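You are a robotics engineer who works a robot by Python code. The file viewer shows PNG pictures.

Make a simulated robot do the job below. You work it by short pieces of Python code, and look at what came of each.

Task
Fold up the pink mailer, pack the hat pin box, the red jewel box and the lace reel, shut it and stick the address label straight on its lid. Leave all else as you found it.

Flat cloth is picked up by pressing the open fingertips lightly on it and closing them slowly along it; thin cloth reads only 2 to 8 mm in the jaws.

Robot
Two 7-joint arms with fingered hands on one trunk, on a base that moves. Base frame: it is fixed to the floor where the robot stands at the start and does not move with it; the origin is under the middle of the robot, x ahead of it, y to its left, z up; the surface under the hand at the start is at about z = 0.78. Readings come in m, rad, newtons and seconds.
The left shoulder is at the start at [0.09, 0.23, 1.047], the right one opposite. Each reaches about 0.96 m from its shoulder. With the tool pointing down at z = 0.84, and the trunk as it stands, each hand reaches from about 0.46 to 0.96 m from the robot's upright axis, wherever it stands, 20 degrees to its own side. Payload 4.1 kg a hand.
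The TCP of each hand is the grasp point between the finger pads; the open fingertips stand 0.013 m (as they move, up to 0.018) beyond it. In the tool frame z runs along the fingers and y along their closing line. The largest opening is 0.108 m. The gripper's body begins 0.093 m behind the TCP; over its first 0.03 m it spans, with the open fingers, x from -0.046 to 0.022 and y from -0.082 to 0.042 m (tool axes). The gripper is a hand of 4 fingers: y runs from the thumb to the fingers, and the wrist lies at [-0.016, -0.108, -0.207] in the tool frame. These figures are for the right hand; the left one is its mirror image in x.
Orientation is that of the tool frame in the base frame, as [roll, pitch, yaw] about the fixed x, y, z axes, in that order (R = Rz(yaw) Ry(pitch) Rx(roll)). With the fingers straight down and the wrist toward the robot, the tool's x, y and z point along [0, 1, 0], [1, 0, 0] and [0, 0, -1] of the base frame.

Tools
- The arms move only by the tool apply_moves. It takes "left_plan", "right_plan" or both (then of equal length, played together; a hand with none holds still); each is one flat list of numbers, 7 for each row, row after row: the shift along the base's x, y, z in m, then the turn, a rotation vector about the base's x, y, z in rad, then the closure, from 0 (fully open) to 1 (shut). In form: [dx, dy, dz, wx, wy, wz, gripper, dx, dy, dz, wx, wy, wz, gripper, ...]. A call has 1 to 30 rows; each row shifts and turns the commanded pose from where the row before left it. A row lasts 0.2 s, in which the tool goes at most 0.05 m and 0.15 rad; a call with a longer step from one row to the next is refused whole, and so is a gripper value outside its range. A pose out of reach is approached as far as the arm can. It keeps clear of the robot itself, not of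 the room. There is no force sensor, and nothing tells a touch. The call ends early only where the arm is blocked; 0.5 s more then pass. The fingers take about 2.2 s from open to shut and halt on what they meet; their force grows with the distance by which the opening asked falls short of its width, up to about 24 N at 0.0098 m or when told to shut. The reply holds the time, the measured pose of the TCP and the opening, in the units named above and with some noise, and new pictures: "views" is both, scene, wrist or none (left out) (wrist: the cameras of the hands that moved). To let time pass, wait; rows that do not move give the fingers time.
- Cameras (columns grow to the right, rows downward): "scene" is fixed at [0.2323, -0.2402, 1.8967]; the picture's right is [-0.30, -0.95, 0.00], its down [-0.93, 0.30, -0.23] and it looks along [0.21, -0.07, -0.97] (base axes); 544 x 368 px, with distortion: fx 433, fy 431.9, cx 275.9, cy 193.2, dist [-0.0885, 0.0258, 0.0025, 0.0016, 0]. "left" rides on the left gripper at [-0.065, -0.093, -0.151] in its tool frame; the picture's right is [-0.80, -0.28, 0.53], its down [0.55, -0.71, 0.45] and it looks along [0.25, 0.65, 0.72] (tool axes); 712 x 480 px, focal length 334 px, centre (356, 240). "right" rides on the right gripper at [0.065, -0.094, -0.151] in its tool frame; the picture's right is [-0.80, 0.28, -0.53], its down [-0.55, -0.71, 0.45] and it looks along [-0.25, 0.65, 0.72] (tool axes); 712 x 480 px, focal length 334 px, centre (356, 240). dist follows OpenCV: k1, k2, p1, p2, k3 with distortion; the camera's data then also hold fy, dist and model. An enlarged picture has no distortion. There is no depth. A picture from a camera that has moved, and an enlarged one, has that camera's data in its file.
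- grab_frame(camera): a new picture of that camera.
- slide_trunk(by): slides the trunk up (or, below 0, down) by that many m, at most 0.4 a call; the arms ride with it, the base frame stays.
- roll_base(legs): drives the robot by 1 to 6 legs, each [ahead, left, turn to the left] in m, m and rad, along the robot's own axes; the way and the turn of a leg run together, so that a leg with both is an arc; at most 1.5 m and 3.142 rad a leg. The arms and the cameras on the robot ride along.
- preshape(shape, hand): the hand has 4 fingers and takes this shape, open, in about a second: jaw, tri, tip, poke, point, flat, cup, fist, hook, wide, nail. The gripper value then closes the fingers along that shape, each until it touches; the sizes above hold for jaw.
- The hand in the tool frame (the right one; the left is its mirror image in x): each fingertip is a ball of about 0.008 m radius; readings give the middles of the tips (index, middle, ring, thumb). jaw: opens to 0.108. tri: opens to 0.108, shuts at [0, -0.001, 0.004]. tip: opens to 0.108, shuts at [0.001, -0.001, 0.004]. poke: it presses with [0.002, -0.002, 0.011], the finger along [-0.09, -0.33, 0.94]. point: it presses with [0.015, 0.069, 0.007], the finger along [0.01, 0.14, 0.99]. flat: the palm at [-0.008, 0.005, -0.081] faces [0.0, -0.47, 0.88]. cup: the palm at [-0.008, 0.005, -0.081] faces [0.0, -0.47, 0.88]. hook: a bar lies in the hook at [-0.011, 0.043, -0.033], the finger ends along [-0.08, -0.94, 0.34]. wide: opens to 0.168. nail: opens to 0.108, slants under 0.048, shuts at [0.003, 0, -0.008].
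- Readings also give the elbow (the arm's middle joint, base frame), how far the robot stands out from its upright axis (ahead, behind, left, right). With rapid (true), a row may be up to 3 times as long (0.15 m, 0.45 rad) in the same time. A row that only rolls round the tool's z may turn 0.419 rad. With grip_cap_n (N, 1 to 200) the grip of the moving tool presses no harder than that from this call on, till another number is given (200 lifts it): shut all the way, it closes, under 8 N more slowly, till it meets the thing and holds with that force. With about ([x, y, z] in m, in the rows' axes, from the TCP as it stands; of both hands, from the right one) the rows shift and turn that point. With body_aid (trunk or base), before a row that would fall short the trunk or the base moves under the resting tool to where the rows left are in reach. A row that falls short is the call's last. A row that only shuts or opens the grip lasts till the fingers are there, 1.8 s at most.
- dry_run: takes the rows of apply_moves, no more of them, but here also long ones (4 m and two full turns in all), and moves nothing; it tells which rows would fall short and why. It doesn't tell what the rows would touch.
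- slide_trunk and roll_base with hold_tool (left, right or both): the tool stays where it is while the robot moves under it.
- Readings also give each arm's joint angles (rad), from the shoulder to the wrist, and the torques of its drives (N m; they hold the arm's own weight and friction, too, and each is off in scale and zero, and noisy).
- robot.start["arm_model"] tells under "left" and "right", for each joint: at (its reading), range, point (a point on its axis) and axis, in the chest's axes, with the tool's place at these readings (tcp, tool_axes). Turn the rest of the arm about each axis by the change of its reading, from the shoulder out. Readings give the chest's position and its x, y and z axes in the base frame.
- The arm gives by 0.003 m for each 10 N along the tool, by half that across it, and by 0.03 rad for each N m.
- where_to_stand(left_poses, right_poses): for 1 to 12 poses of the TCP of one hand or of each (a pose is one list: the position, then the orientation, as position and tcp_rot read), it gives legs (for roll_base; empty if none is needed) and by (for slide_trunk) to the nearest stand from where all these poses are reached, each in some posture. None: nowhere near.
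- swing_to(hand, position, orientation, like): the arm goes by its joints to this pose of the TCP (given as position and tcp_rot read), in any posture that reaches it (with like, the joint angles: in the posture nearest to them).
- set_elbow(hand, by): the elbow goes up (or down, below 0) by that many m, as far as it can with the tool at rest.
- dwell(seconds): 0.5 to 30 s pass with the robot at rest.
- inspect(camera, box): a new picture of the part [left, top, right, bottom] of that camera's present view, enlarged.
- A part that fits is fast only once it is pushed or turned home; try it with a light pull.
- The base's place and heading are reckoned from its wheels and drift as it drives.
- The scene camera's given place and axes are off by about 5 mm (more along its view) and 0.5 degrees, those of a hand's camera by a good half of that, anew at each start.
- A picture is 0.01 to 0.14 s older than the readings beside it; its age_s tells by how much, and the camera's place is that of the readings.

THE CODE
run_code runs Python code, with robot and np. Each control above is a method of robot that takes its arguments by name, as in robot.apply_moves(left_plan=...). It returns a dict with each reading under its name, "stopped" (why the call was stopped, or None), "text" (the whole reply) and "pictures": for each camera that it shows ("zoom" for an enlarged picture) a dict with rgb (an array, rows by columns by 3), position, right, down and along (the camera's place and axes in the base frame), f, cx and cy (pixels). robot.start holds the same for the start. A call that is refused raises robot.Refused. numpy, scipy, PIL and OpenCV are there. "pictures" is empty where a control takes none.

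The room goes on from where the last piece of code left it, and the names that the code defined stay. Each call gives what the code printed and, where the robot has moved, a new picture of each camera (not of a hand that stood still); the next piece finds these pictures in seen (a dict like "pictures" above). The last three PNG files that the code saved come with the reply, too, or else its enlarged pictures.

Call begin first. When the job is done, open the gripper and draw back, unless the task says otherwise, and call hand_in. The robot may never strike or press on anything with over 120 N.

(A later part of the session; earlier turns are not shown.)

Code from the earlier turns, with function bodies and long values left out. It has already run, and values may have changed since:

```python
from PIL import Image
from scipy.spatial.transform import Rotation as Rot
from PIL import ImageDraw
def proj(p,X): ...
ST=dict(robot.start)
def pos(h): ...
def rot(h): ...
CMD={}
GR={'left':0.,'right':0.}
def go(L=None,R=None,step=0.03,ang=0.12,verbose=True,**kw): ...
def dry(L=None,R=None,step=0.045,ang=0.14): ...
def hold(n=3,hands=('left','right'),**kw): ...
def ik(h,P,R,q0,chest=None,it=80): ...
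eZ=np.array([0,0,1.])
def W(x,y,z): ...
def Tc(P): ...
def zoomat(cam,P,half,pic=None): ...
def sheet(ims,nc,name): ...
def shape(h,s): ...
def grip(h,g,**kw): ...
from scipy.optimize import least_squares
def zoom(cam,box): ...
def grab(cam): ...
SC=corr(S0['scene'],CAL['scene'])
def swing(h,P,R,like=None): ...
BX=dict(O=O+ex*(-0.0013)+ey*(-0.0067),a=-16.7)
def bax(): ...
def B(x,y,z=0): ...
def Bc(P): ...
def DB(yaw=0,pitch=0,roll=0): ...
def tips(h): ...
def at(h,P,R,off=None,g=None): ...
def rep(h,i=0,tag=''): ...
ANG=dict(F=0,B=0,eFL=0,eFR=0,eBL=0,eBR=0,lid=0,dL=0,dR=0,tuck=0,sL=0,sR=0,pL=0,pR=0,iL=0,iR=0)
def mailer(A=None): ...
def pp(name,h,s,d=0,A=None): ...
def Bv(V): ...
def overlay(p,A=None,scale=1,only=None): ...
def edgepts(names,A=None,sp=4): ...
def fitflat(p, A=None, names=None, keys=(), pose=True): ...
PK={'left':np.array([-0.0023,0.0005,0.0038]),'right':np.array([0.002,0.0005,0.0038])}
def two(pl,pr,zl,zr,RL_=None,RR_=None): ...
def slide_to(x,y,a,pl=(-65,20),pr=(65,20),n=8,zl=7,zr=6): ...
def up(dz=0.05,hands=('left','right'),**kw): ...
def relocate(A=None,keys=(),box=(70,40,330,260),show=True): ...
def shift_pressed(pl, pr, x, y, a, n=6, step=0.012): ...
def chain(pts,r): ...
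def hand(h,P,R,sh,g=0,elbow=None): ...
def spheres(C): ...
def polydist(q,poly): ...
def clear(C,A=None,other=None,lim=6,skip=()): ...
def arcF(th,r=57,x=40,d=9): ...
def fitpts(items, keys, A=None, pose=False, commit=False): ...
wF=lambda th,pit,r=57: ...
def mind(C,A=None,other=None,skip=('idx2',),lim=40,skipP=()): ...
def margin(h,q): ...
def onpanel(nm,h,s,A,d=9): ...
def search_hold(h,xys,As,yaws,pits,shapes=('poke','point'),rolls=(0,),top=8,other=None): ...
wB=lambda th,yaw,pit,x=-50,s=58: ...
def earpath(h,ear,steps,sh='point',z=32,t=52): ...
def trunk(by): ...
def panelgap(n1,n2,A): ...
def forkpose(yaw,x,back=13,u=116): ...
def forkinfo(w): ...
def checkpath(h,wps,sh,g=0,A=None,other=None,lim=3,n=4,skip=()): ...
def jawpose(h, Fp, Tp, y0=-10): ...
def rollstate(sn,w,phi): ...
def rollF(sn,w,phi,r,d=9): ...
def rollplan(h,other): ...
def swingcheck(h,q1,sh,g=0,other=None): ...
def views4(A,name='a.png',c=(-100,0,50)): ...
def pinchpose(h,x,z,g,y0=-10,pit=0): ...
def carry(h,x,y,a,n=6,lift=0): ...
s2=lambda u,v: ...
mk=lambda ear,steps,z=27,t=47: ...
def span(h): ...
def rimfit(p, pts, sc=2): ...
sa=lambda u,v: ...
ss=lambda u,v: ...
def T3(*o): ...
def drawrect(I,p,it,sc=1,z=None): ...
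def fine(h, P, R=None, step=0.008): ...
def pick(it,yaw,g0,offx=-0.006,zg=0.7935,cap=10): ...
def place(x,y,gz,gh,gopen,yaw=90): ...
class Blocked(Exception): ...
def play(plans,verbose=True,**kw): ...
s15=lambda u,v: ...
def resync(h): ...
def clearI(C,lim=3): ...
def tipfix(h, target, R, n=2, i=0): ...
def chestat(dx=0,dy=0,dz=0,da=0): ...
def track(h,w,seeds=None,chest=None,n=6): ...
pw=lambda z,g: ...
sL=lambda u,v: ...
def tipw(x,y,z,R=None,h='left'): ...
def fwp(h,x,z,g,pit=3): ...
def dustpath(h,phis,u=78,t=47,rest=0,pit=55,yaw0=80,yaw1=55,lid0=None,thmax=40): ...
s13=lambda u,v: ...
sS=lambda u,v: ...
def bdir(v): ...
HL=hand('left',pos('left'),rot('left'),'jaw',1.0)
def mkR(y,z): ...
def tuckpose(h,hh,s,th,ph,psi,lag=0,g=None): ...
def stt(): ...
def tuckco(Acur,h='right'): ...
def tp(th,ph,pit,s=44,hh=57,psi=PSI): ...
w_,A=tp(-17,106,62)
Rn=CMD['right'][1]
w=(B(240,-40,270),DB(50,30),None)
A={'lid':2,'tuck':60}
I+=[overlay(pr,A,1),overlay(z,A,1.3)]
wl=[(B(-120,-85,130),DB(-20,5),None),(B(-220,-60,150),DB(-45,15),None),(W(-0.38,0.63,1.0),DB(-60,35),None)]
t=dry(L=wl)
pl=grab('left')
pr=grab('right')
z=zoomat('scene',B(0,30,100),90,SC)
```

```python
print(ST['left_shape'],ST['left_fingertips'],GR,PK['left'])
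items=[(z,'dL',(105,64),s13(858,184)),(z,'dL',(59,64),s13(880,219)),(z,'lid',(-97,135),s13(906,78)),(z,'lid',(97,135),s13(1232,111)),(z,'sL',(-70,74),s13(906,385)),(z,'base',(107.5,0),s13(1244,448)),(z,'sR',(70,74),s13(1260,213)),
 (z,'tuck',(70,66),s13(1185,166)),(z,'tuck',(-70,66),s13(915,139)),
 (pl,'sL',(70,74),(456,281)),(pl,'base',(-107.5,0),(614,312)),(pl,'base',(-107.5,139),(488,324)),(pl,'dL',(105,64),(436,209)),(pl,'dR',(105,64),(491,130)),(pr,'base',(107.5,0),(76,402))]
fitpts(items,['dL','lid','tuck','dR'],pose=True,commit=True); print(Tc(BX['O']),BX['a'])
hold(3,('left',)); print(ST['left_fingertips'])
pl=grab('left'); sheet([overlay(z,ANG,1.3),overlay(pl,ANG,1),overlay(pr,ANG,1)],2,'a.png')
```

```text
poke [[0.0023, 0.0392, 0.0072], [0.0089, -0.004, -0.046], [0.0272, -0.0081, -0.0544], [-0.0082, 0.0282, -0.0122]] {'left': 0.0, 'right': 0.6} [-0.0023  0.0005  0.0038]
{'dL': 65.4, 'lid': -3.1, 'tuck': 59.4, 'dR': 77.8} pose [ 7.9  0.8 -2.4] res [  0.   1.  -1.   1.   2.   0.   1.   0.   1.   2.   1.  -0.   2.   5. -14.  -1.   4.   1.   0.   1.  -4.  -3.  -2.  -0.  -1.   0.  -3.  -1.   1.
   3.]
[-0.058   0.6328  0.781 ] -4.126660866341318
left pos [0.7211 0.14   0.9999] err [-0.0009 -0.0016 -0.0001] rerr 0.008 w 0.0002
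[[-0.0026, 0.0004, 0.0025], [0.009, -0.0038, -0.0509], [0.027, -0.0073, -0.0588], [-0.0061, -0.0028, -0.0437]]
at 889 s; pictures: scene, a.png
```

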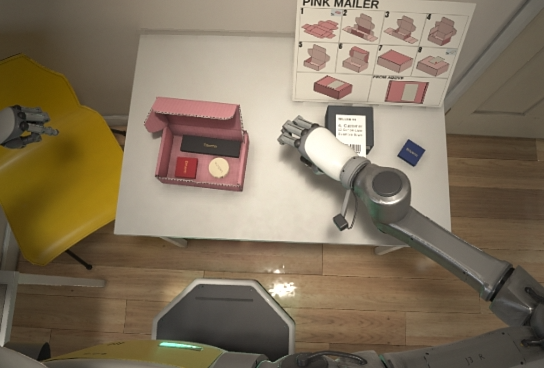

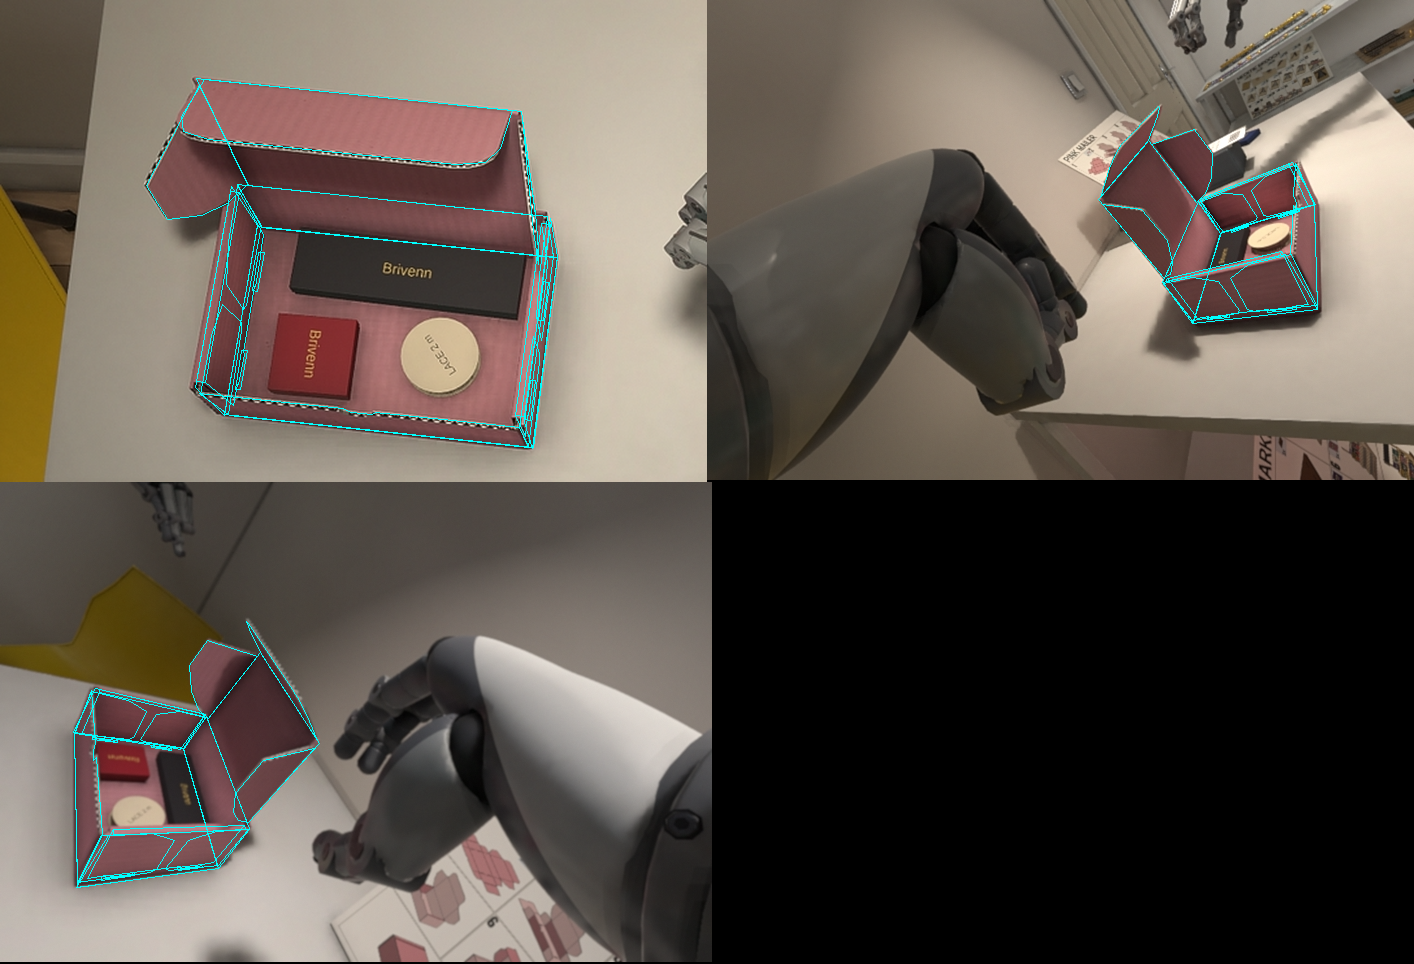

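```python
def fwp(h,x,z,g,pit=3,yaw=0):
    R=DB(yaw,pit); y=pp('F',0,z)[1]; return (B(x,y,z)-R.apply([0,0,0.003]),R,g)
wpR=[(B(140,-80,170),DB(25,8),0.7),fwp('right',25,125,0.7,3,4),fwp('right',25,85,0.7,3,4),fwp('right',25,52,0.7,3,4)]
c=checkpath('right',wpR,'jaw',0.7,lim=8); t=dry(R=wpR); print(t[:200]); assert t.startswith('every')
go(R=wpR[:2]); eR_=fine('right',wpR[2][0]); go(R=(wpR[3][0]-eR_,None,None),step=0.008)
grip('right',1.0,grip_cap_n=200); print(Bc(tips('right')).tolist(),ST['right_joint torques'])
up(-0.006,('right',),step=0.003); hold(1,('right',),verbose=False); print(Bc(tips('right')).tolist(),ST['right_joint torques'],(pos('right')-CMD['right'][0])*1000)
Ps=W(-0.38,0.66,1.06); R0=DB(-72,45)
q1,e,_=ik('left',Ps,R0,[0.47,0.88,0.1,1.5,2.1,-1.5,-1.05]); print(q1,e)
c=swingcheck('left',q1,'poke')
if not c: swing('left',Ps,R0,like=q1)
pl=grab('left'); z=zoomat('scene',B(0,30,100),90,SC); sheet([overlay(z,ANG,1.3),overlay(pl,ANG,1)],2,'a.png')
```

```text
clearance: {}
every row is in reach
right fingertips at the last pose, as now bent (base frame): [[0.57, -0.154, 0.833], [0.564, -0.173, 0.833], [0.557, -0.189, 0.836], [0.511, -0.145, 0.831]]
right pos [ 0.5364 -0.151   0.9088] err [ 0.0018  0.0025 -0.0002] rerr 0.003 w 0.033
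right pos [ 0.5381 -0.1545  0.8354] err [ 0.0004  0.0026 -0.0006] rerr 0.003 w 0.033
[[16.5, -70.5, 49.9], [34.4, -69.0, 51.8], [52.5, -69.9, 54.3], [23.8, -83.0, 49.7]] [18.02, 2.96, 7.36, 6.24, -1.66, -0.45, 0.28]
[[17.0, -69.2, 49.0], [34.9, -67.6, 50.9], [53.0, -68.5, 53.4], [24.3, -81.6, 48.8]] [13.64, 2.36, 3.59, 3.24, 0.3, 0.06, 0.27] [1.5364 1.7294 4.4582]
[ 0.3465  0.76    0.2113  1.6141  2.0692 -1.4599 -1.036 ] 7.407668478200996e-16
swing clearance {}
None [-0.3804  0.6596  1.0592] [-0.0003  0.0006 -0.0008] [0.346, 0.967, -0.009, 1.587, 2.3, -1.281, -1.175]
at 903 s; pictures: scene, right, left, a.png
```

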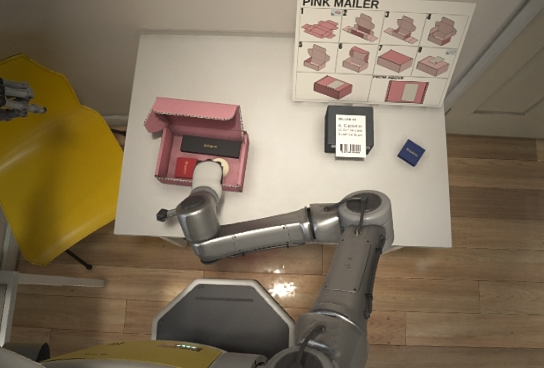

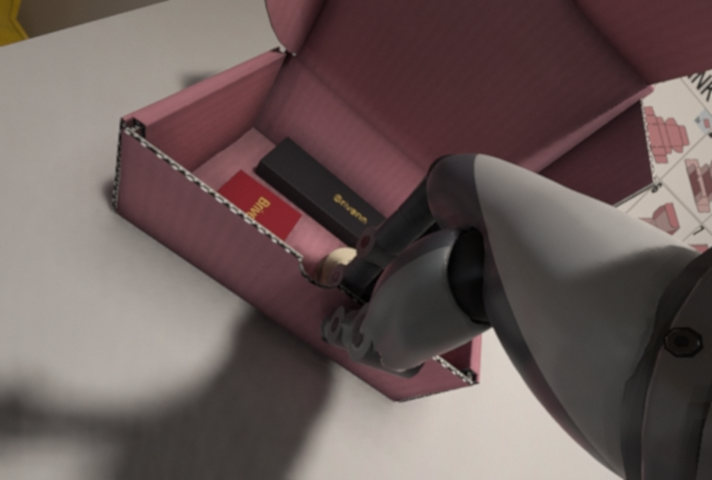

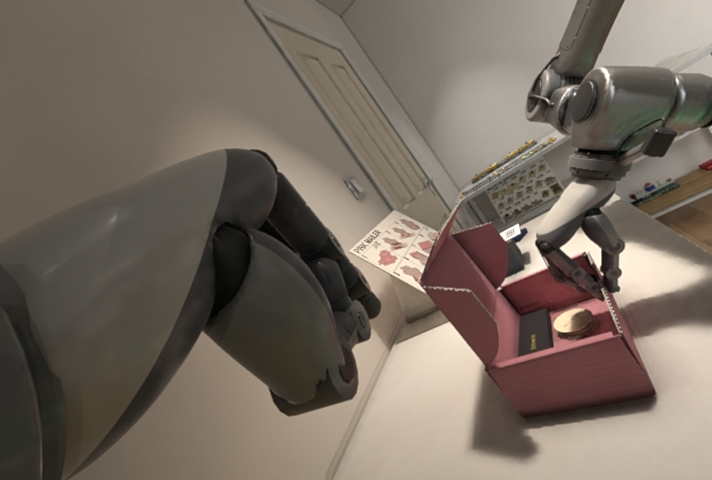

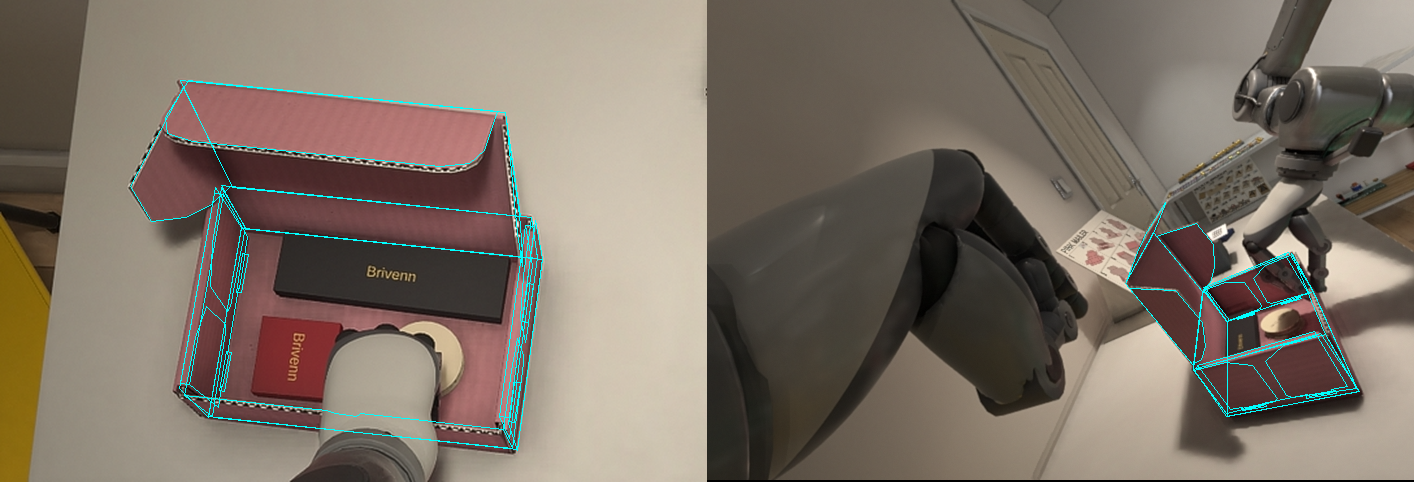

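```python
HR=hand('right',pos('right'),rot('right'),'jaw',1.0)
wL,AsL=dustpath('left',[58,68,78,90,100,108,115],u=72,t=43,rest=65,pit=48,yaw0=84,yaw1=60,thmax=8)
for w_,A in zip(wL,AsL): print(round(A['lid']),A['dL'],clear(hand('left',w_[0],w_[1],'poke'),A,HR,8))
pre=[(wL[0][0]-bax()[0]*0.04+eZ*0.01,wL[0][1],None)]
checkpath('left',pre+wL[:1],'poke',other=HR,lim=6); t=dry(L=pre+wL); print(t[:60]); assert t.startswith('every')
go(L=pre); go(L=wL,step=0.008); rep('left')
pl=grab('left'); z=zoomat('scene',B(0,30,100),90,SC); A=AsL[-1]; I=[overlay(pl,A,1),overlay(z,A,1.3)]
go(L=[wL[4],wL[3],(wL[2][0]+bax()[1]*0.004,wL[2][1],None),(wL[2][0]-bax()[0]*0.04+bax()[1]*0.01,wL[2][1],None)],step=0.012)
pl=grab('left'); z=zoomat('scene',B(0,30,100),90,SC); A={'dL':81}; I+=[overlay(pl,A,1),overlay(z,A,1.3)]; sheet(I,2,'a.png')
```

```text
-3 58 {'idx1-dL': -1, 'idx2-dL': 0, 'idx0-dL': 4}
-2 68 {'idx1-dL': -1, 'idx2-dL': 0, 'idx0-dL': 6}
0 78 {'idx2-dL': 0, 'idx1-dL': 0}
-3 90 {'idx2-dL': 0, 'idx1-dL': 0}
-9 100 {'idx2-dL': 0, 'idx1-dL': 1}
-14 108 {'idx2-dL': 0, 'idx1-dL': 2}
-18 115 {'idx2-dL': 0, 'idx1-dL': 3}
clearance: {(1, 'idx2-dL'): 5, (1, 'idx1-dL'): 4}
every row is in reach
left fingertips at the last pose, as n
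left pos [ 0.7287 -0.0251  0.9418] err [-0.0004  0.0006  0.0008] rerr 0.003 w 0.0002
left pos [ 0.7047 -0.1002  0.9392] err [0.0008 0.0022 0.0006] rerr 0.005 w 0.0002
 [-89.4  56.7 156.6] [0.8 2.2 0.6] [-0.0021, 0.0009, 0.0034] [12.45, 6.27, 5.79, 5.16, 0.54, 0.82, 0.02]
left pos [ 0.7213 -0.0363  0.931 ] err [-0.0006 -0.      0.0008] rerr 0.005 w 0.0002
at 911 s; pictures: scene, left, a.png
```

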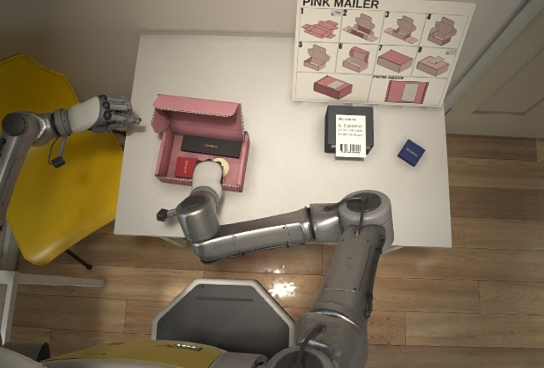

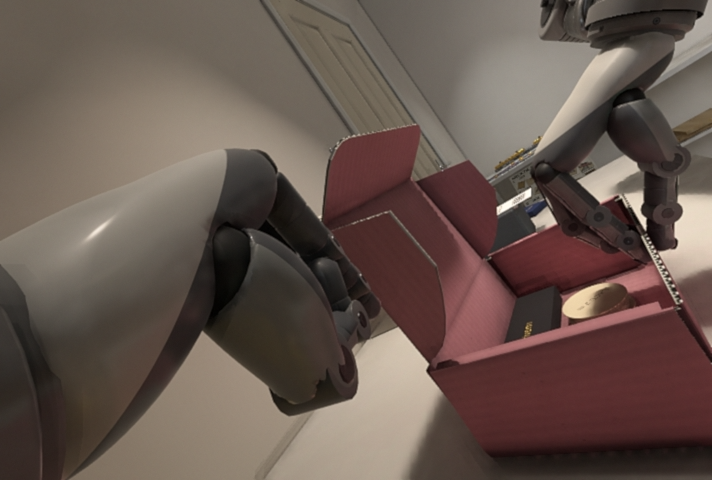

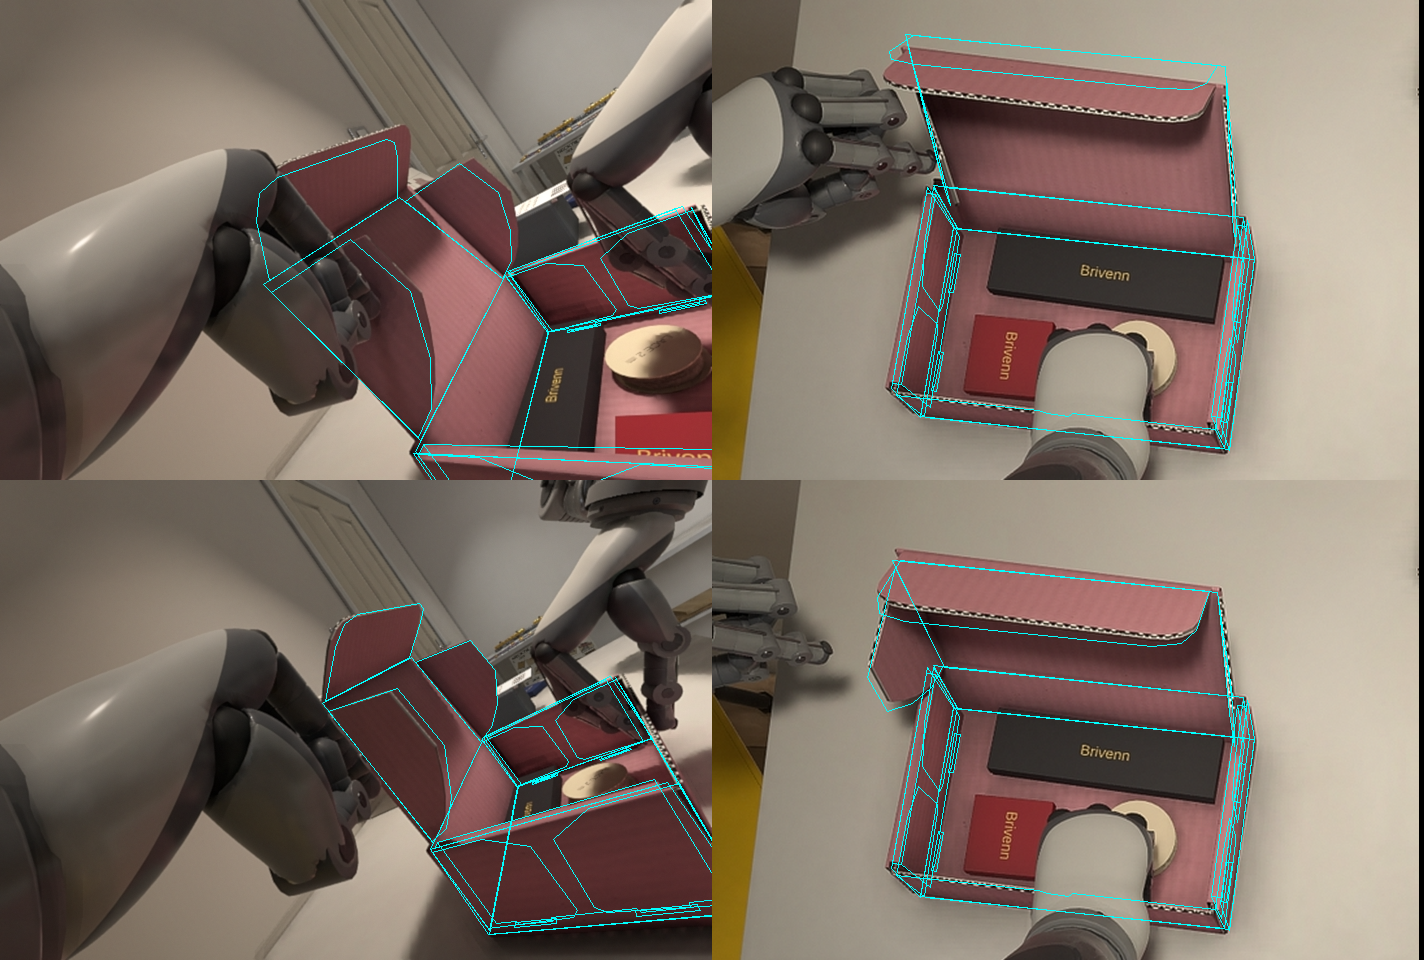

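```python
items=[(z,'dL',(105,64),sS(870,666)),(z,'dL',(59,64),sS(889,704)),(z,'lid',(-97,135),sS(897,549)),(z,'lid',(97,135),sS(1220,588)),(z,'sL',(-70,74),sS(888,866)),(z,'base',(107.5,0),sS(1227,932)),
 (z,'tuck',(70,66),sS(1170,640)),(z,'tuck',(-70,66),sS(905,608)),(pl,'sL',(70,74),(427,369)),(pl,'base',(-107.5,139),(488,453)),(pl,'dL',(105,64),(392,211)),(pl,'dL',(59,64),(439,265)),(pl,'dR',(105,64),(469,160))]
fitpts(items,['dL','lid','tuck','dR'],A={'dL':79},pose=True,commit=True); print(Tc(BX['O']),BX['a'])
Pp=tips('right')[[0,1,3]].T@np.array([.25,.25,.5]); off=rot('right').inv().apply(Pp-pos('right')); print(Bc(Pp),off)
for pit in (3,20,32):
    Rn=DB(4,pit); H=hand('right',Pp-Rn.apply(off),Rn,'jaw',1.0)
    print(pit,[(th,min([40]+[v for k,v in clear(H,{'lid':th},None,40).items() if not k.endswith('-F') and ('tuck' in k or 'lid' in k or '-d' in k)])) for th in (20,25,30,35,40,45)],{k:v for k,v in clear(H,None,None,3).items()})
def lidpath(ths,hh=-25,u=112,yaws=(-88,-65),pit=42,h='left'):
    out=[];As=[]
    for th in ths:
        A={'lid':th}; out.append(at(h,onpanel('lid',hh,u,A),DB(np.interp(th,[0,60],yaws),pit),PK[h])); As.append(A)
    return out,As
for yaws,pit in (((-88,-65),42),((-80,-55),35),((-70,-50),25)):
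    wl,Al=lidpath([-6,5,15,30,45,60,75],yaws=yaws,pit=pit); cl={}
    for w_,A in zip(wl,Al):
        for k,v in clear(hand('left',w_[0],w_[1],'poke'),A,HR,8).items(): cl[k]=min(v,cl.get(k,99))
    print(yaws,pit,cl,track('left',wl,seeds=[np.array(ST['left_joint angles'])]))
```

```text
{'dL': 81.0, 'lid': -5.1, 'tuck': 59.8, 'dR': 73.1} pose [ 0.9  0.1 -1.1] res [  1.   1.   1.   0.   1.   1.   2.   1.   3.  -0.   1.  -0. -11.  -1.   3.   1.   2.  -1.  -1.  -1.  -2.  -1.  -1.   0.  -1.  -0.]
[-0.0572  0.6329  0.781 ] -5.178349822954727
[ 25.  -73.5  50.8] [ 0.0002 -0.0037  0.0029]
3 [(20, 40), (25, 38), (30, 25), (35, 10), (40, -5), (45, -18)] {'mid2-F': 1, 'ring2-F': 3, 'thumb1-F': 2, 'idx2-F': 0, 'thumb2-F': -3}
20 [(20, 40), (25, 40), (30, 33), (35, 18), (40, 3), (45, -10)] {'idx2-F': 0, 'thumb2-F': -3, 'ring2-F': 1, 'mid2-F': 1}
32 [(20, 40), (25, 40), (30, 40), (35, 31), (40, 16), (45, 2)] {'thumb2-F': -4, 'mid2-F': 0, 'ring2-F': 0, 'idx2-F': -1, 'idx1-F': 0}
(-88, -65) 42 {'thumb0-lid': -16, 'idx1-lid': -5, 'thumb1-lid': -10, 'idx2-lid': -3, 'thumb2-lid': -8, 'thumb1-dL': -9, 'thumb0-dL': -16, 'thumb0-tuck': -16, 'thumb2-tuck': -7, 'idx0-tuck': 6, 'thumb1-tuck': -10, 'idx2-tuck': 0, 'idx1-tuck': -5} ((np.True_, 0.5266654158710116), 0.53, np.float64(0.78), 0.0, array([ 0.73,  0.36, -0.29,  1.26,  1.85, -1.33, -1.23]), array([ 0.17,  0.47, -0.43,  1.97,  1.43, -0.78, -0.87]))
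(-80, -55) 35 {'thumb0-lid': -9, 'idx1-lid': -5, 'thumb1-lid': -9, 'idx2-lid': -2, 'thumb2-lid': -9, 'thumb1-dL': -4, 'thumb0-dL': -11, 'thumb0-tuck': -16, 'thumb2-tuck': -8, 'idx0-tuck': 7, 'thumb1-tuck': -9, 'idx2-tuck': 1, 'idx1-tuck': -5} ((np.True_, 0.4174886169120433), 0.42, np.float64(0.65), 0.0, array([ 0.68,  0.44, -0.41,  1.48,  1.71, -1.12, -1.  ]), array([ 0.17,  0.52, -0.6 ,  2.08,  0.91, -0.65, -0.36]))
(-70, -50) 25 {'thumb0-lid': 2, 'idx1-lid': -3, 'thumb1-lid': -8, 'idx2-lid': -1, 'thumb2-lid': -7, 'thumb0-dL': 6, 'thumb0-tuck': -17, 'thumb2-tuck': -7, 'idx0-tuck': 8, 'thumb1-tuck': -10, 'idx2-tuck': 2, 'idx1-tuck': -3} ((np.True_, 0.3859057936424346), 0.39, np.float64(0.73), 0.0, array([ 0.74,  0.6 , -0.68,  1.68,  1.48, -0.86, -0.59]), array([ 0.29,  0.61, -0.78,  2.11,  0.55, -0.73,  0.1 ]))
at 911 s; pictures: none, as the robot has not moved
```

```python
ANG['dR']=78
def Rx(deg): return Rot.from_rotvec(bax()[0]*np.radians(deg))   # >0 leans the top toward the robot
def lidpath(ths,hh,u,yaw,pit,lam0,k=0.6,h='left',off=None):
    out=[];As=[]
    for th in ths:
        A={'lid':th}; out.append(at(h,onpanel('lid',hh,u,A),Rx(-lam0+k*(th+5))*DB(yaw,pit),PK[h] if off is None else off)); As.append(A)
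    return out,As
qL=np.array(ST['left_joint angles']); res=[]
for hh in (-70,-40):
 for u in (110,122):
  for yaw in (-90,-70,-50):
   for pit in (20,35,50):
    for lam in (15,28):
        wl,Al=lidpath([-5,15,35,55],hh,u,yaw,pit,lam); m=99
        for w_,A in zip(wl,Al):
            c=clear(hand('left',w_[0],w_[1],'poke'),A,HR,20,skip=('idx2',)); m=min([m]+[v+(3 if k.startswith('idx1') else 0) for k,v in c.items()])
        res.append((m,hh,u,yaw,pit,lam,wl))
for r_ in sorted(res,key=lambda r:-r[0])[:26]:
    b=track('left',r_[-1],seeds=[qL]); print(r_[:-1],b[1:4] if b else None)
```

```text
(6, -70, 122, -90, 20, 28) (0.4, np.float64(1.04), 0.0)
(6, -40, 122, -90, 20, 28) (0.43, np.float64(1.01), 0.0)
(4, -70, 110, -90, 20, 28) (0.4, np.float64(1.05), 0.0)
(4, -40, 110, -90, 20, 28) (0.43, np.float64(1.02), 0.0)
(3, -70, 110, -90, 35, 28) (0.42, np.float64(1.22), 0.0)
(3, -70, 122, -90, 20, 15) (0.47, np.float64(0.92), 0.0)
(3, -70, 122, -90, 35, 28) (0.42, np.float64(1.21), 0.0)
(2, -70, 110, -90, 50, 15) (0.47, np.float64(1.38), 0.0)
(2, -70, 110, -90, 50, 28) (0.43, np.float64(1.39), 0.0)
(2, -70, 122, -90, 50, 15) (0.47, np.float64(1.37), 0.0)
(2, -70, 122, -90, 50, 28) (0.44, np.float64(1.38), 0.0)
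(2, -70, 122, -70, 20, 28) (0.41, np.float64(0.76), 0.0)
(2, -40, 122, -90, 20, 15) (0.46, np.float64(0.89), 0.0)
(2, -40, 122, -70, 20, 28) (0.41, np.float64(0.74), 0.0)
(1, -70, 110, -90, 35, 15) (0.53, np.float64(1.16), 0.0)
(1, -70, 122, -90, 35, 15) (0.53, np.float64(1.14), 0.0)
(1, -40, 110, -90, 35, 28) (0.47, np.float64(1.17), 0.0)
(1, -40, 122, -90, 35, 28) (0.47, np.float64(1.16), 0.0)
(0, -70, 110, -90, 20, 15) (0.51, np.float64(0.93), 0.0)
(0, -70, 122, -50, 20, 28) (0.34, np.float64(0.62), 0.0)
(0, -40, 122, -50, 20, 28) (0.35, np.float64(0.66), 0.0)
(-1, -70, 122, -70, 20, 15) (0.35, np.float64(0.62), 0.0)
(-1, -40, 110, -90, 20, 15) (0.5, np.float64(0.9), 0.0)
(-2, -40, 110, -90, 35, 15) (0.57, np.float64(1.11), 0.0)
(-2, -40, 122, -90, 35, 15) (0.57, np.float64(1.1), 0.0)
(-2, -40, 122, -70, 20, 15) (0.36, np.float64(0.62), 0.0)
at 911 s; pictures: none, as the robot has not moved
```

```python
LP=dict(hh=-45,u=118,yaw=-90,pit=22,lam0=30)
wl,Al=lidpath([-14,-5,5,15,24,32],**LP); R0=wl[0][1]
pre=[(CMD['left'][0]-bax()[0]*0.04+eZ*0.04,None,None),(wl[0][0]-bax()[0]*0.13+eZ*0.02,R0,None),wl[0]]
c=checkpath('left',pre,'poke',other=HR,lim=8); t=dry(L=pre+wl); print(t[:60]); assert t.startswith('every') and not c
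go(L=pre[:2]); go(L=pre[2],step=0.02); go(L=wl[1:5],step=0.009); rep('left')
pl=grab('left'); pr=grab('right'); z=zoomat('scene',B(0,30,100),90,SC); A=Al[4]; sheet([overlay(pl,A,1),overlay(z,A,1.3),overlay(pr,A,1)],2,'a.png')
```

```text
clearance: {}
left hand would fall short: row 9 (row 9: the arm is stretch
Traceback (most recent call last):
  File "code151", line 4, in <module>
    c=checkpath('left',pre,'poke',other=HR,lim=8); t=dry(L=pre+wl); print(t[:60]); assert t.startswith('every') and not c
                                                                                          ^^^^^^^^^^^^^^^^^^^^^^^^^^^^^^^
AssertionError
at 911 s; pictures: scene
```

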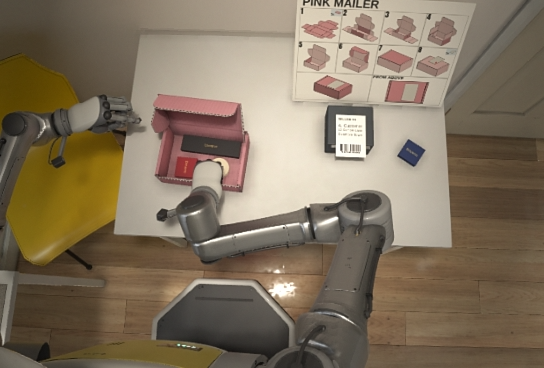

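```python
LP=dict(hh=-45,u=120,yaw=-88,pit=20,lam0=25)
wl,Al=lidpath([-12,-5,5,15,24,32],**LP); R0=wl[1][1]; wl[0]=(wl[0][0],R0,None)
for w_,A in zip(wl[1:],Al[1:]): print(clear(hand('left',w_[0],w_[1],'poke'),A,HR,5))
pre=[(CMD['left'][0]-bax()[0]*0.03+eZ*0.06,None,None),(wl[0][0]-bax()[0]*0.10+eZ*0.03,Rx(8)*R0,None),(wl[0][0]-bax()[0]*0.03+eZ*0.02,R0,None),wl[0]]
c=checkpath('left',pre,'poke',other=HR,lim=8); t=dry(L=pre+wl); print(t[:160]); assert t.startswith('every') and min([9]+list(c.values()))>2
go(L=pre[:2]); go(L=pre[2:],step=0.02); go(L=wl[1:5],step=0.009); rep('left')
pl=grab('left'); pr=grab('right'); z=zoomat('scene',B(0,30,100),90,SC); A=Al[4]; sheet([overlay(pl,A,1),overlay(z,A,1.3),overlay(pr,A,1)],2,'a.png')
```

```text
{'idx2-lid': 1, 'thumb2-lid': 4, 'idx1-lid': 3, 'thumb1-lid': 3, 'idx2-tuck': 4, 'thumb2-tuck': 4, 'idx1-tuck': 3, 'thumb1-tuck': 3}
{'idx2-lid': 1, 'idx1-lid': 4, 'thumb1-lid': 4, 'idx2-tuck': 5, 'idx1-tuck': 4, 'thumb1-tuck': 4}
{'idx2-lid': 1}
{'idx2-lid': 1}
{'idx2-lid': 1}
clearance: {}
every row is in reach
left fingertips at the last pose, as now bent (base frame): [[0.652, -0.13, 0.964], [0.674, -0.115, 1.012], [0.694, -0.117, 1.018], [0.659
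left pos [ 0.7806 -0.079   0.9977] err [ 0.0003 -0.0005 -0.0024] rerr 0.005 w 0.0002
left pos [ 0.7392 -0.1699  0.9715] err [ 0.0014 -0.0009  0.0014] rerr 0.003 w 0.0002
left pos [ 0.67   -0.136   0.9741] err [0.0004 0.001  0.0021] rerr 0.004 w 0.0002
 [-44.2  36.9 189.7] [0.4 1.  2.1] [-0.0018, 0.0021, 0.0047] [15.28, 6.3, 5.91, 3.04, 0.55, -0.24, 0.06]
at 918 s; pictures: scene, left, a.png
```

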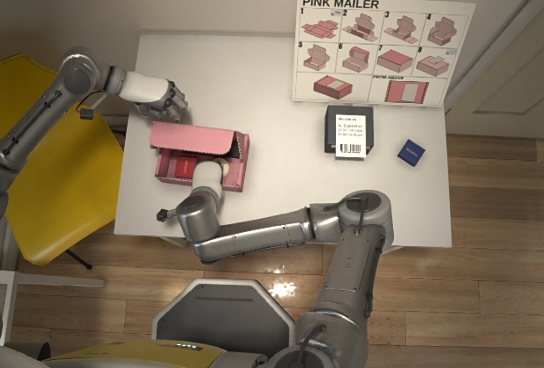

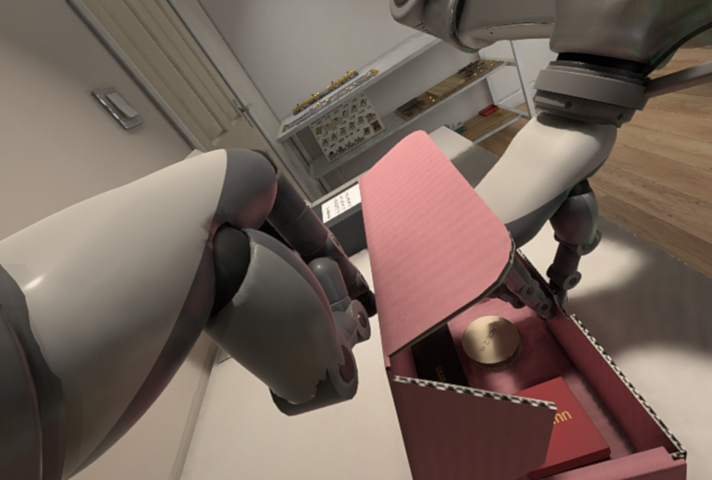

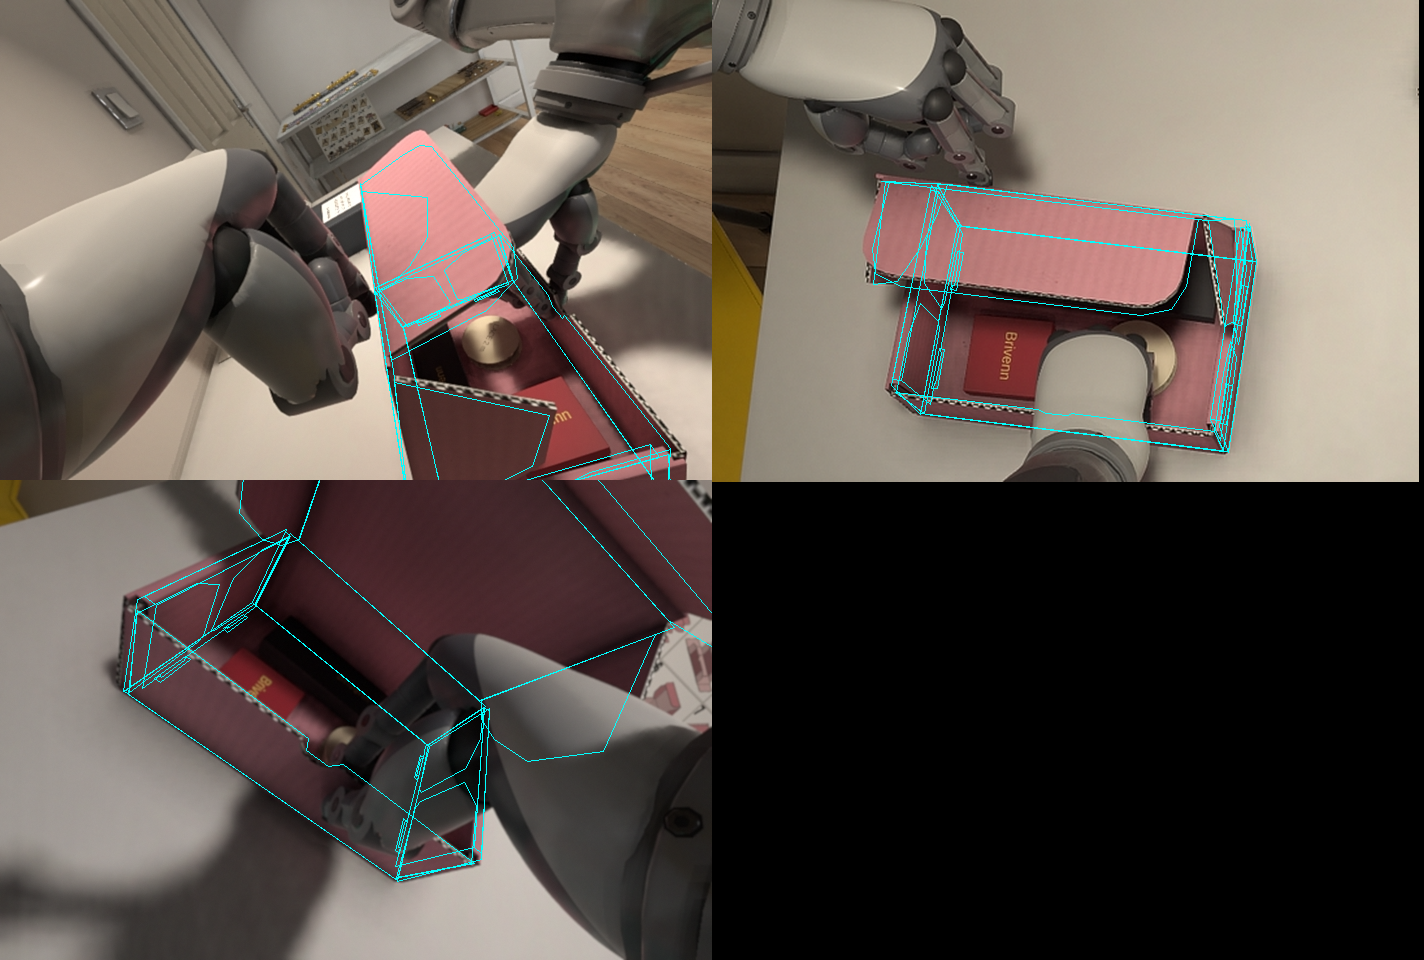

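```python
p0,Rq=CMD['right']; Pp=p0+Rq.apply(off)
wr=[(Pp-DB(5,a).apply(off),DB(5,a),None) for a in (12,21,30)]
t=dry(R=wr); print(t[:100]); assert t.startswith('every'); go(R=wr,ang=0.08); print(Bc(tips('right')).tolist(),ST['right_joint torques'])
wl,Al=lidpath([29,34,38],**LP)
for w_ in wl: go(L=w_,step=0.007,verbose=False); rep('left')
pl=grab('left'); pr=grab('right'); z=zoomat('scene',B(0,0,100),75,SC); A=dict(Al[-1],lid=36,dL=85,dR=85); sheet([overlay(pl,A,1),overlay(z,A,1.3),overlay(pr,A,1),Image.fromarray(z['rgb']).resize((707,482))],2,'a.png')
```

```text
every row is in reach
right fingertips at the last pose, as now bent (base frame): [[0.546, -0.148, 
right pos [ 0.5353 -0.1528  0.8328] err [-0.0007  0.0037  0.0015] rerr 0.005 w 0.0001
[[15.9, -70.5, 49.6], [34.6, -69.0, 50.0], [51.1, -69.2, 54.0], [24.1, -84.2, 45.4]] [14.78, 2.86, 5.8, 4.24, -0.62, -0.38, 0.36]
 [-44.4  27.5 184.4] [ 0.2 -0.5 -0.8] [-0.0018, 0.001, 0.0031] [15.3, 6.89, 6.26, 3.72, 0.4, 0.17, 0.12]
 [-43.3  17.7 181.3] [-0.8 -2.3  0.1] [-0.0018, 0.0002, 0.0024] [14.86, 6.66, 5.99, 3.13, 0.39, -0.16, 0.05]
 [-44.8  11.8 178.8] [1.9 0.4 2.5] [-0.0018, 0.0019, 0.0039] [12.16, 6.46, 4.38, 3.01, 0.58, -0.83, 0.13]
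at 923 s; pictures: scene, right, left, a.png
```

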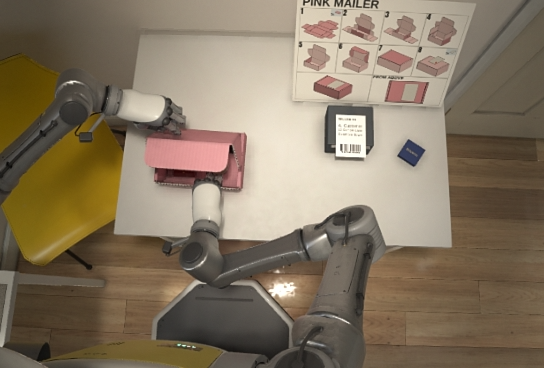

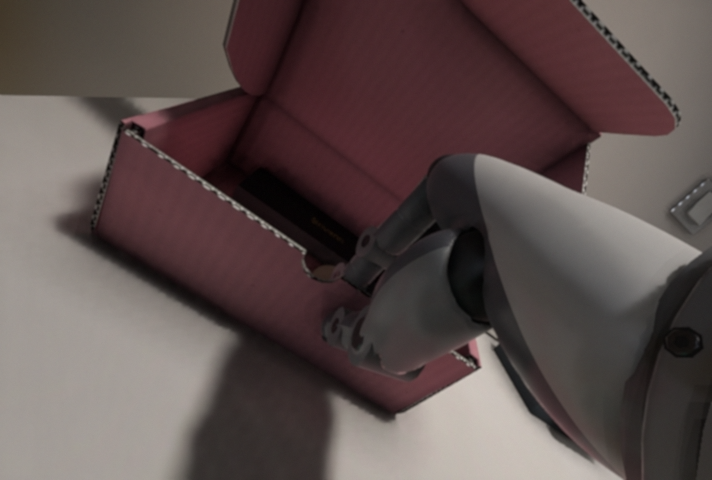

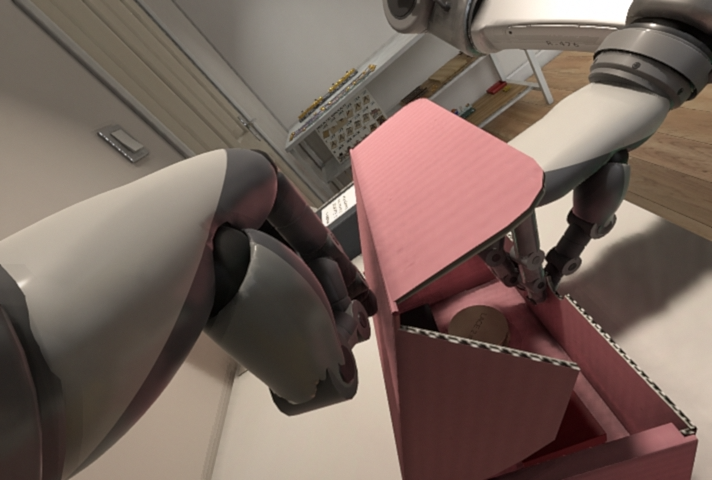

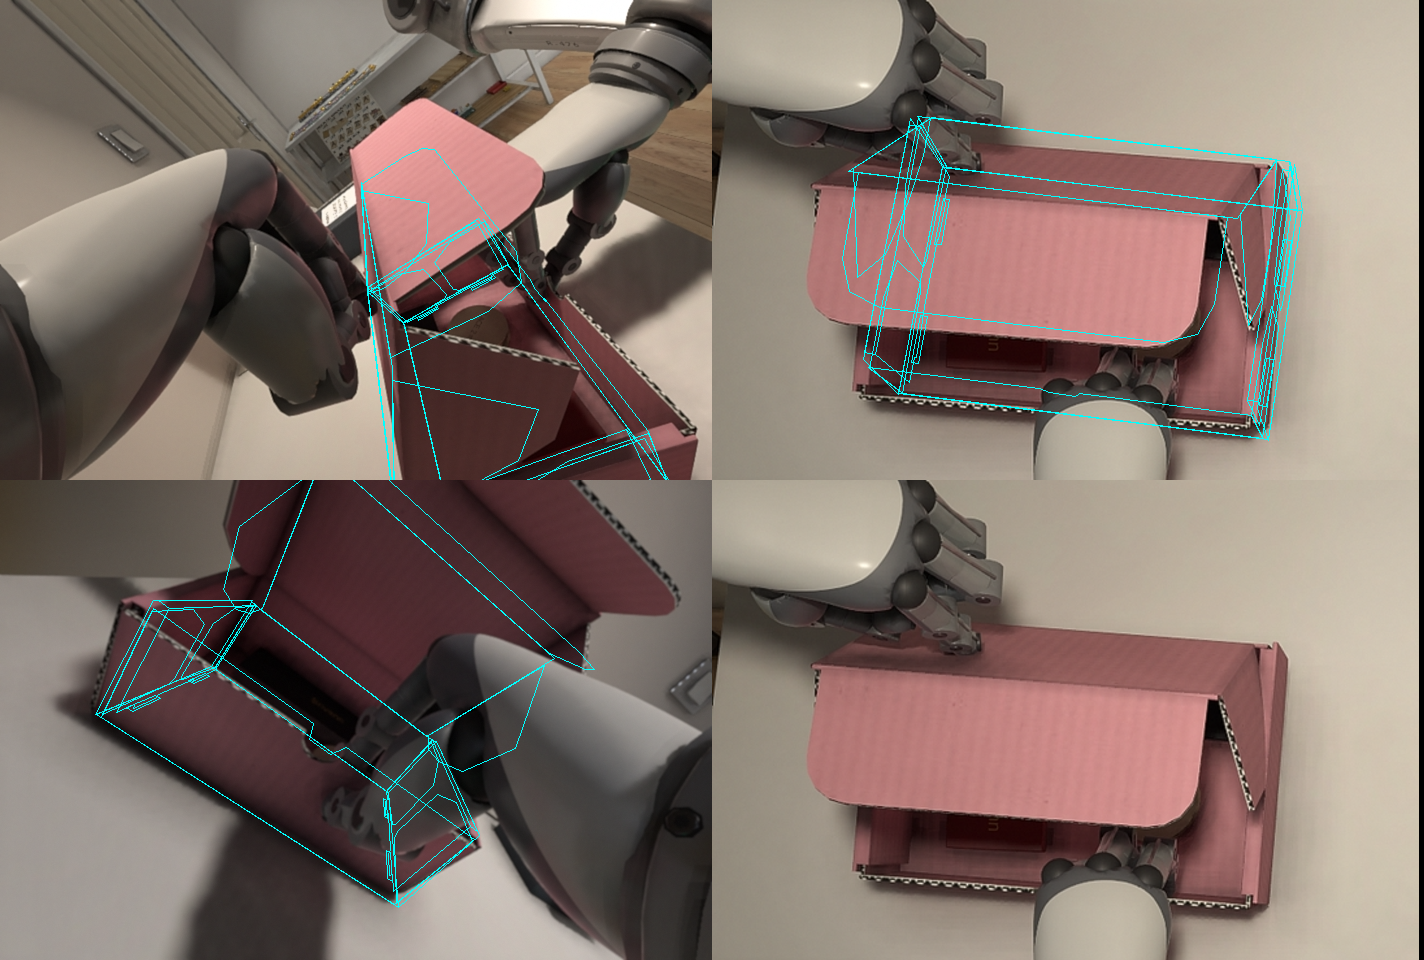

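```python
def tiltP(Q,t):
    # box mm points tipped by t deg about the front bottom edge (t>0: back lifts), t<0 about the back edge
    Q=np.atleast_2d(np.array(Q,float)); piv=np.array([0,-69.5 if t>=0 else 69.5,0]); return Rot.from_rotvec([np.radians(t),0,0]).apply(Q-piv)+piv
def fit6(items,keys,A=None,t0=3):
    A={**ANG,**(A or {})}; O0=BX['O'].copy(); a0=BX['a']; n=len(keys)
    def f(x):
        BX['O']=O0+W(x[n],x[n+1],0)/1000; BX['a']=a0+x[n+2]; A2={**A,**dict(zip(keys,x))}
        return np.concatenate([proj(p,Bv(tiltP(pp(nm,*hs,A=A2),x[n+3])))[0]-uv for p,nm,hs,uv in items]+[x[n:]*0.02])
    s=least_squares(f,np.r_[[A[k] for k in keys],0,0,0,t0].astype(float),loss='soft_l1',f_scale=2); f(s.x)
    out=dict(zip(keys,np.round(s.x,1))); print({k:float(v) for k,v in out.items()},'pose',np.round(s.x[n:],1),'res',np.round(s.fun[:2*len(items)],0))
    return {**A,**out},s.x[n+3]
def overlay6(p,A,t,scale=1,only=None):
    I=Image.fromarray(p['rgb']); I=I.resize((int(I.width*scale),int(I.height*scale)),Image.LANCZOS); d=ImageDraw.Draw(I)
    for nm,(o,a,u,n,poly) in mailer(A).items():
        if nm[0] in 'ei' or nm.startswith('slot') or (only and nm not in only): continue
        V=Bv(tiltP(o+poly[:,:1]*a+poly[:,1:]*u,t))
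        if (((V-p['position'])@p['along'])<0.02).any(): continue
        uv=(proj(p,V)+0.5)*scale-0.5; d.line([tuple(q) for q in uv]+[tuple(uv[0])],fill=(0,255,255),width=1)
    return I
BXs=dict(O=BX['O'].copy(),a=BX['a'])
items=[(z,'lid',(-97,135),s13(812,185)),(z,'lid',(97,135),s13(1219,218)),(z,'lid',(97,0),s13(1256,165)),(z,'sL',(-70,74),s13(853,388)),(z,'dR',(105,64),s13(1252,330)),(z,'tuck',(70,66),s13(1160,347)),(z,'tuck',(-70,66),s13(850,324)),
 (pl,'lid',(97,135),(350,150)),(pl,'dL',(105,64),(579,366)),(pl,'dL',(59,64),(558,441)),(pl,'sL',(-70,74),(696,438)),(pr,'base',(-107.5,0),(93,230)),(pr,'base',(107.5,0),(397,414)),(pr,'sL',(-70,74),(122,121)),(pr,'lid',(97,135),(600,135))]
Acur,tl=fit6(items,['lid','tuck','dL','dR'],A={'lid':30})
zr=zoom('right',[190,20,330,114]); zs=zoomat('scene',B(100,40,80),22,SC)
sheet([overlay6(pl,Acur,tl),overlay6(z,Acur,tl,1.3),Image.fromarray(zr['rgb']),Image.fromarray(zs['rgb']).resize((707,482))],2,'a.png')
```

```text
{'lid': 21.5, 'tuck': 59.1, 'dL': 79.2, 'dR': 76.7} pose [-5.3  3.4  2.7 13.6] res [ -0.   1.  -1.  -0.  -2.  -4.   1.   6.  -0.  -1. -11.   1.  -1.   1.  -1.  -2.  -4.   4. -10.  -0.  -2. -10.  -4.   3.  -2.   2.  -2.   1.   1.
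   0.]
at 923 s; pictures: a.png
```

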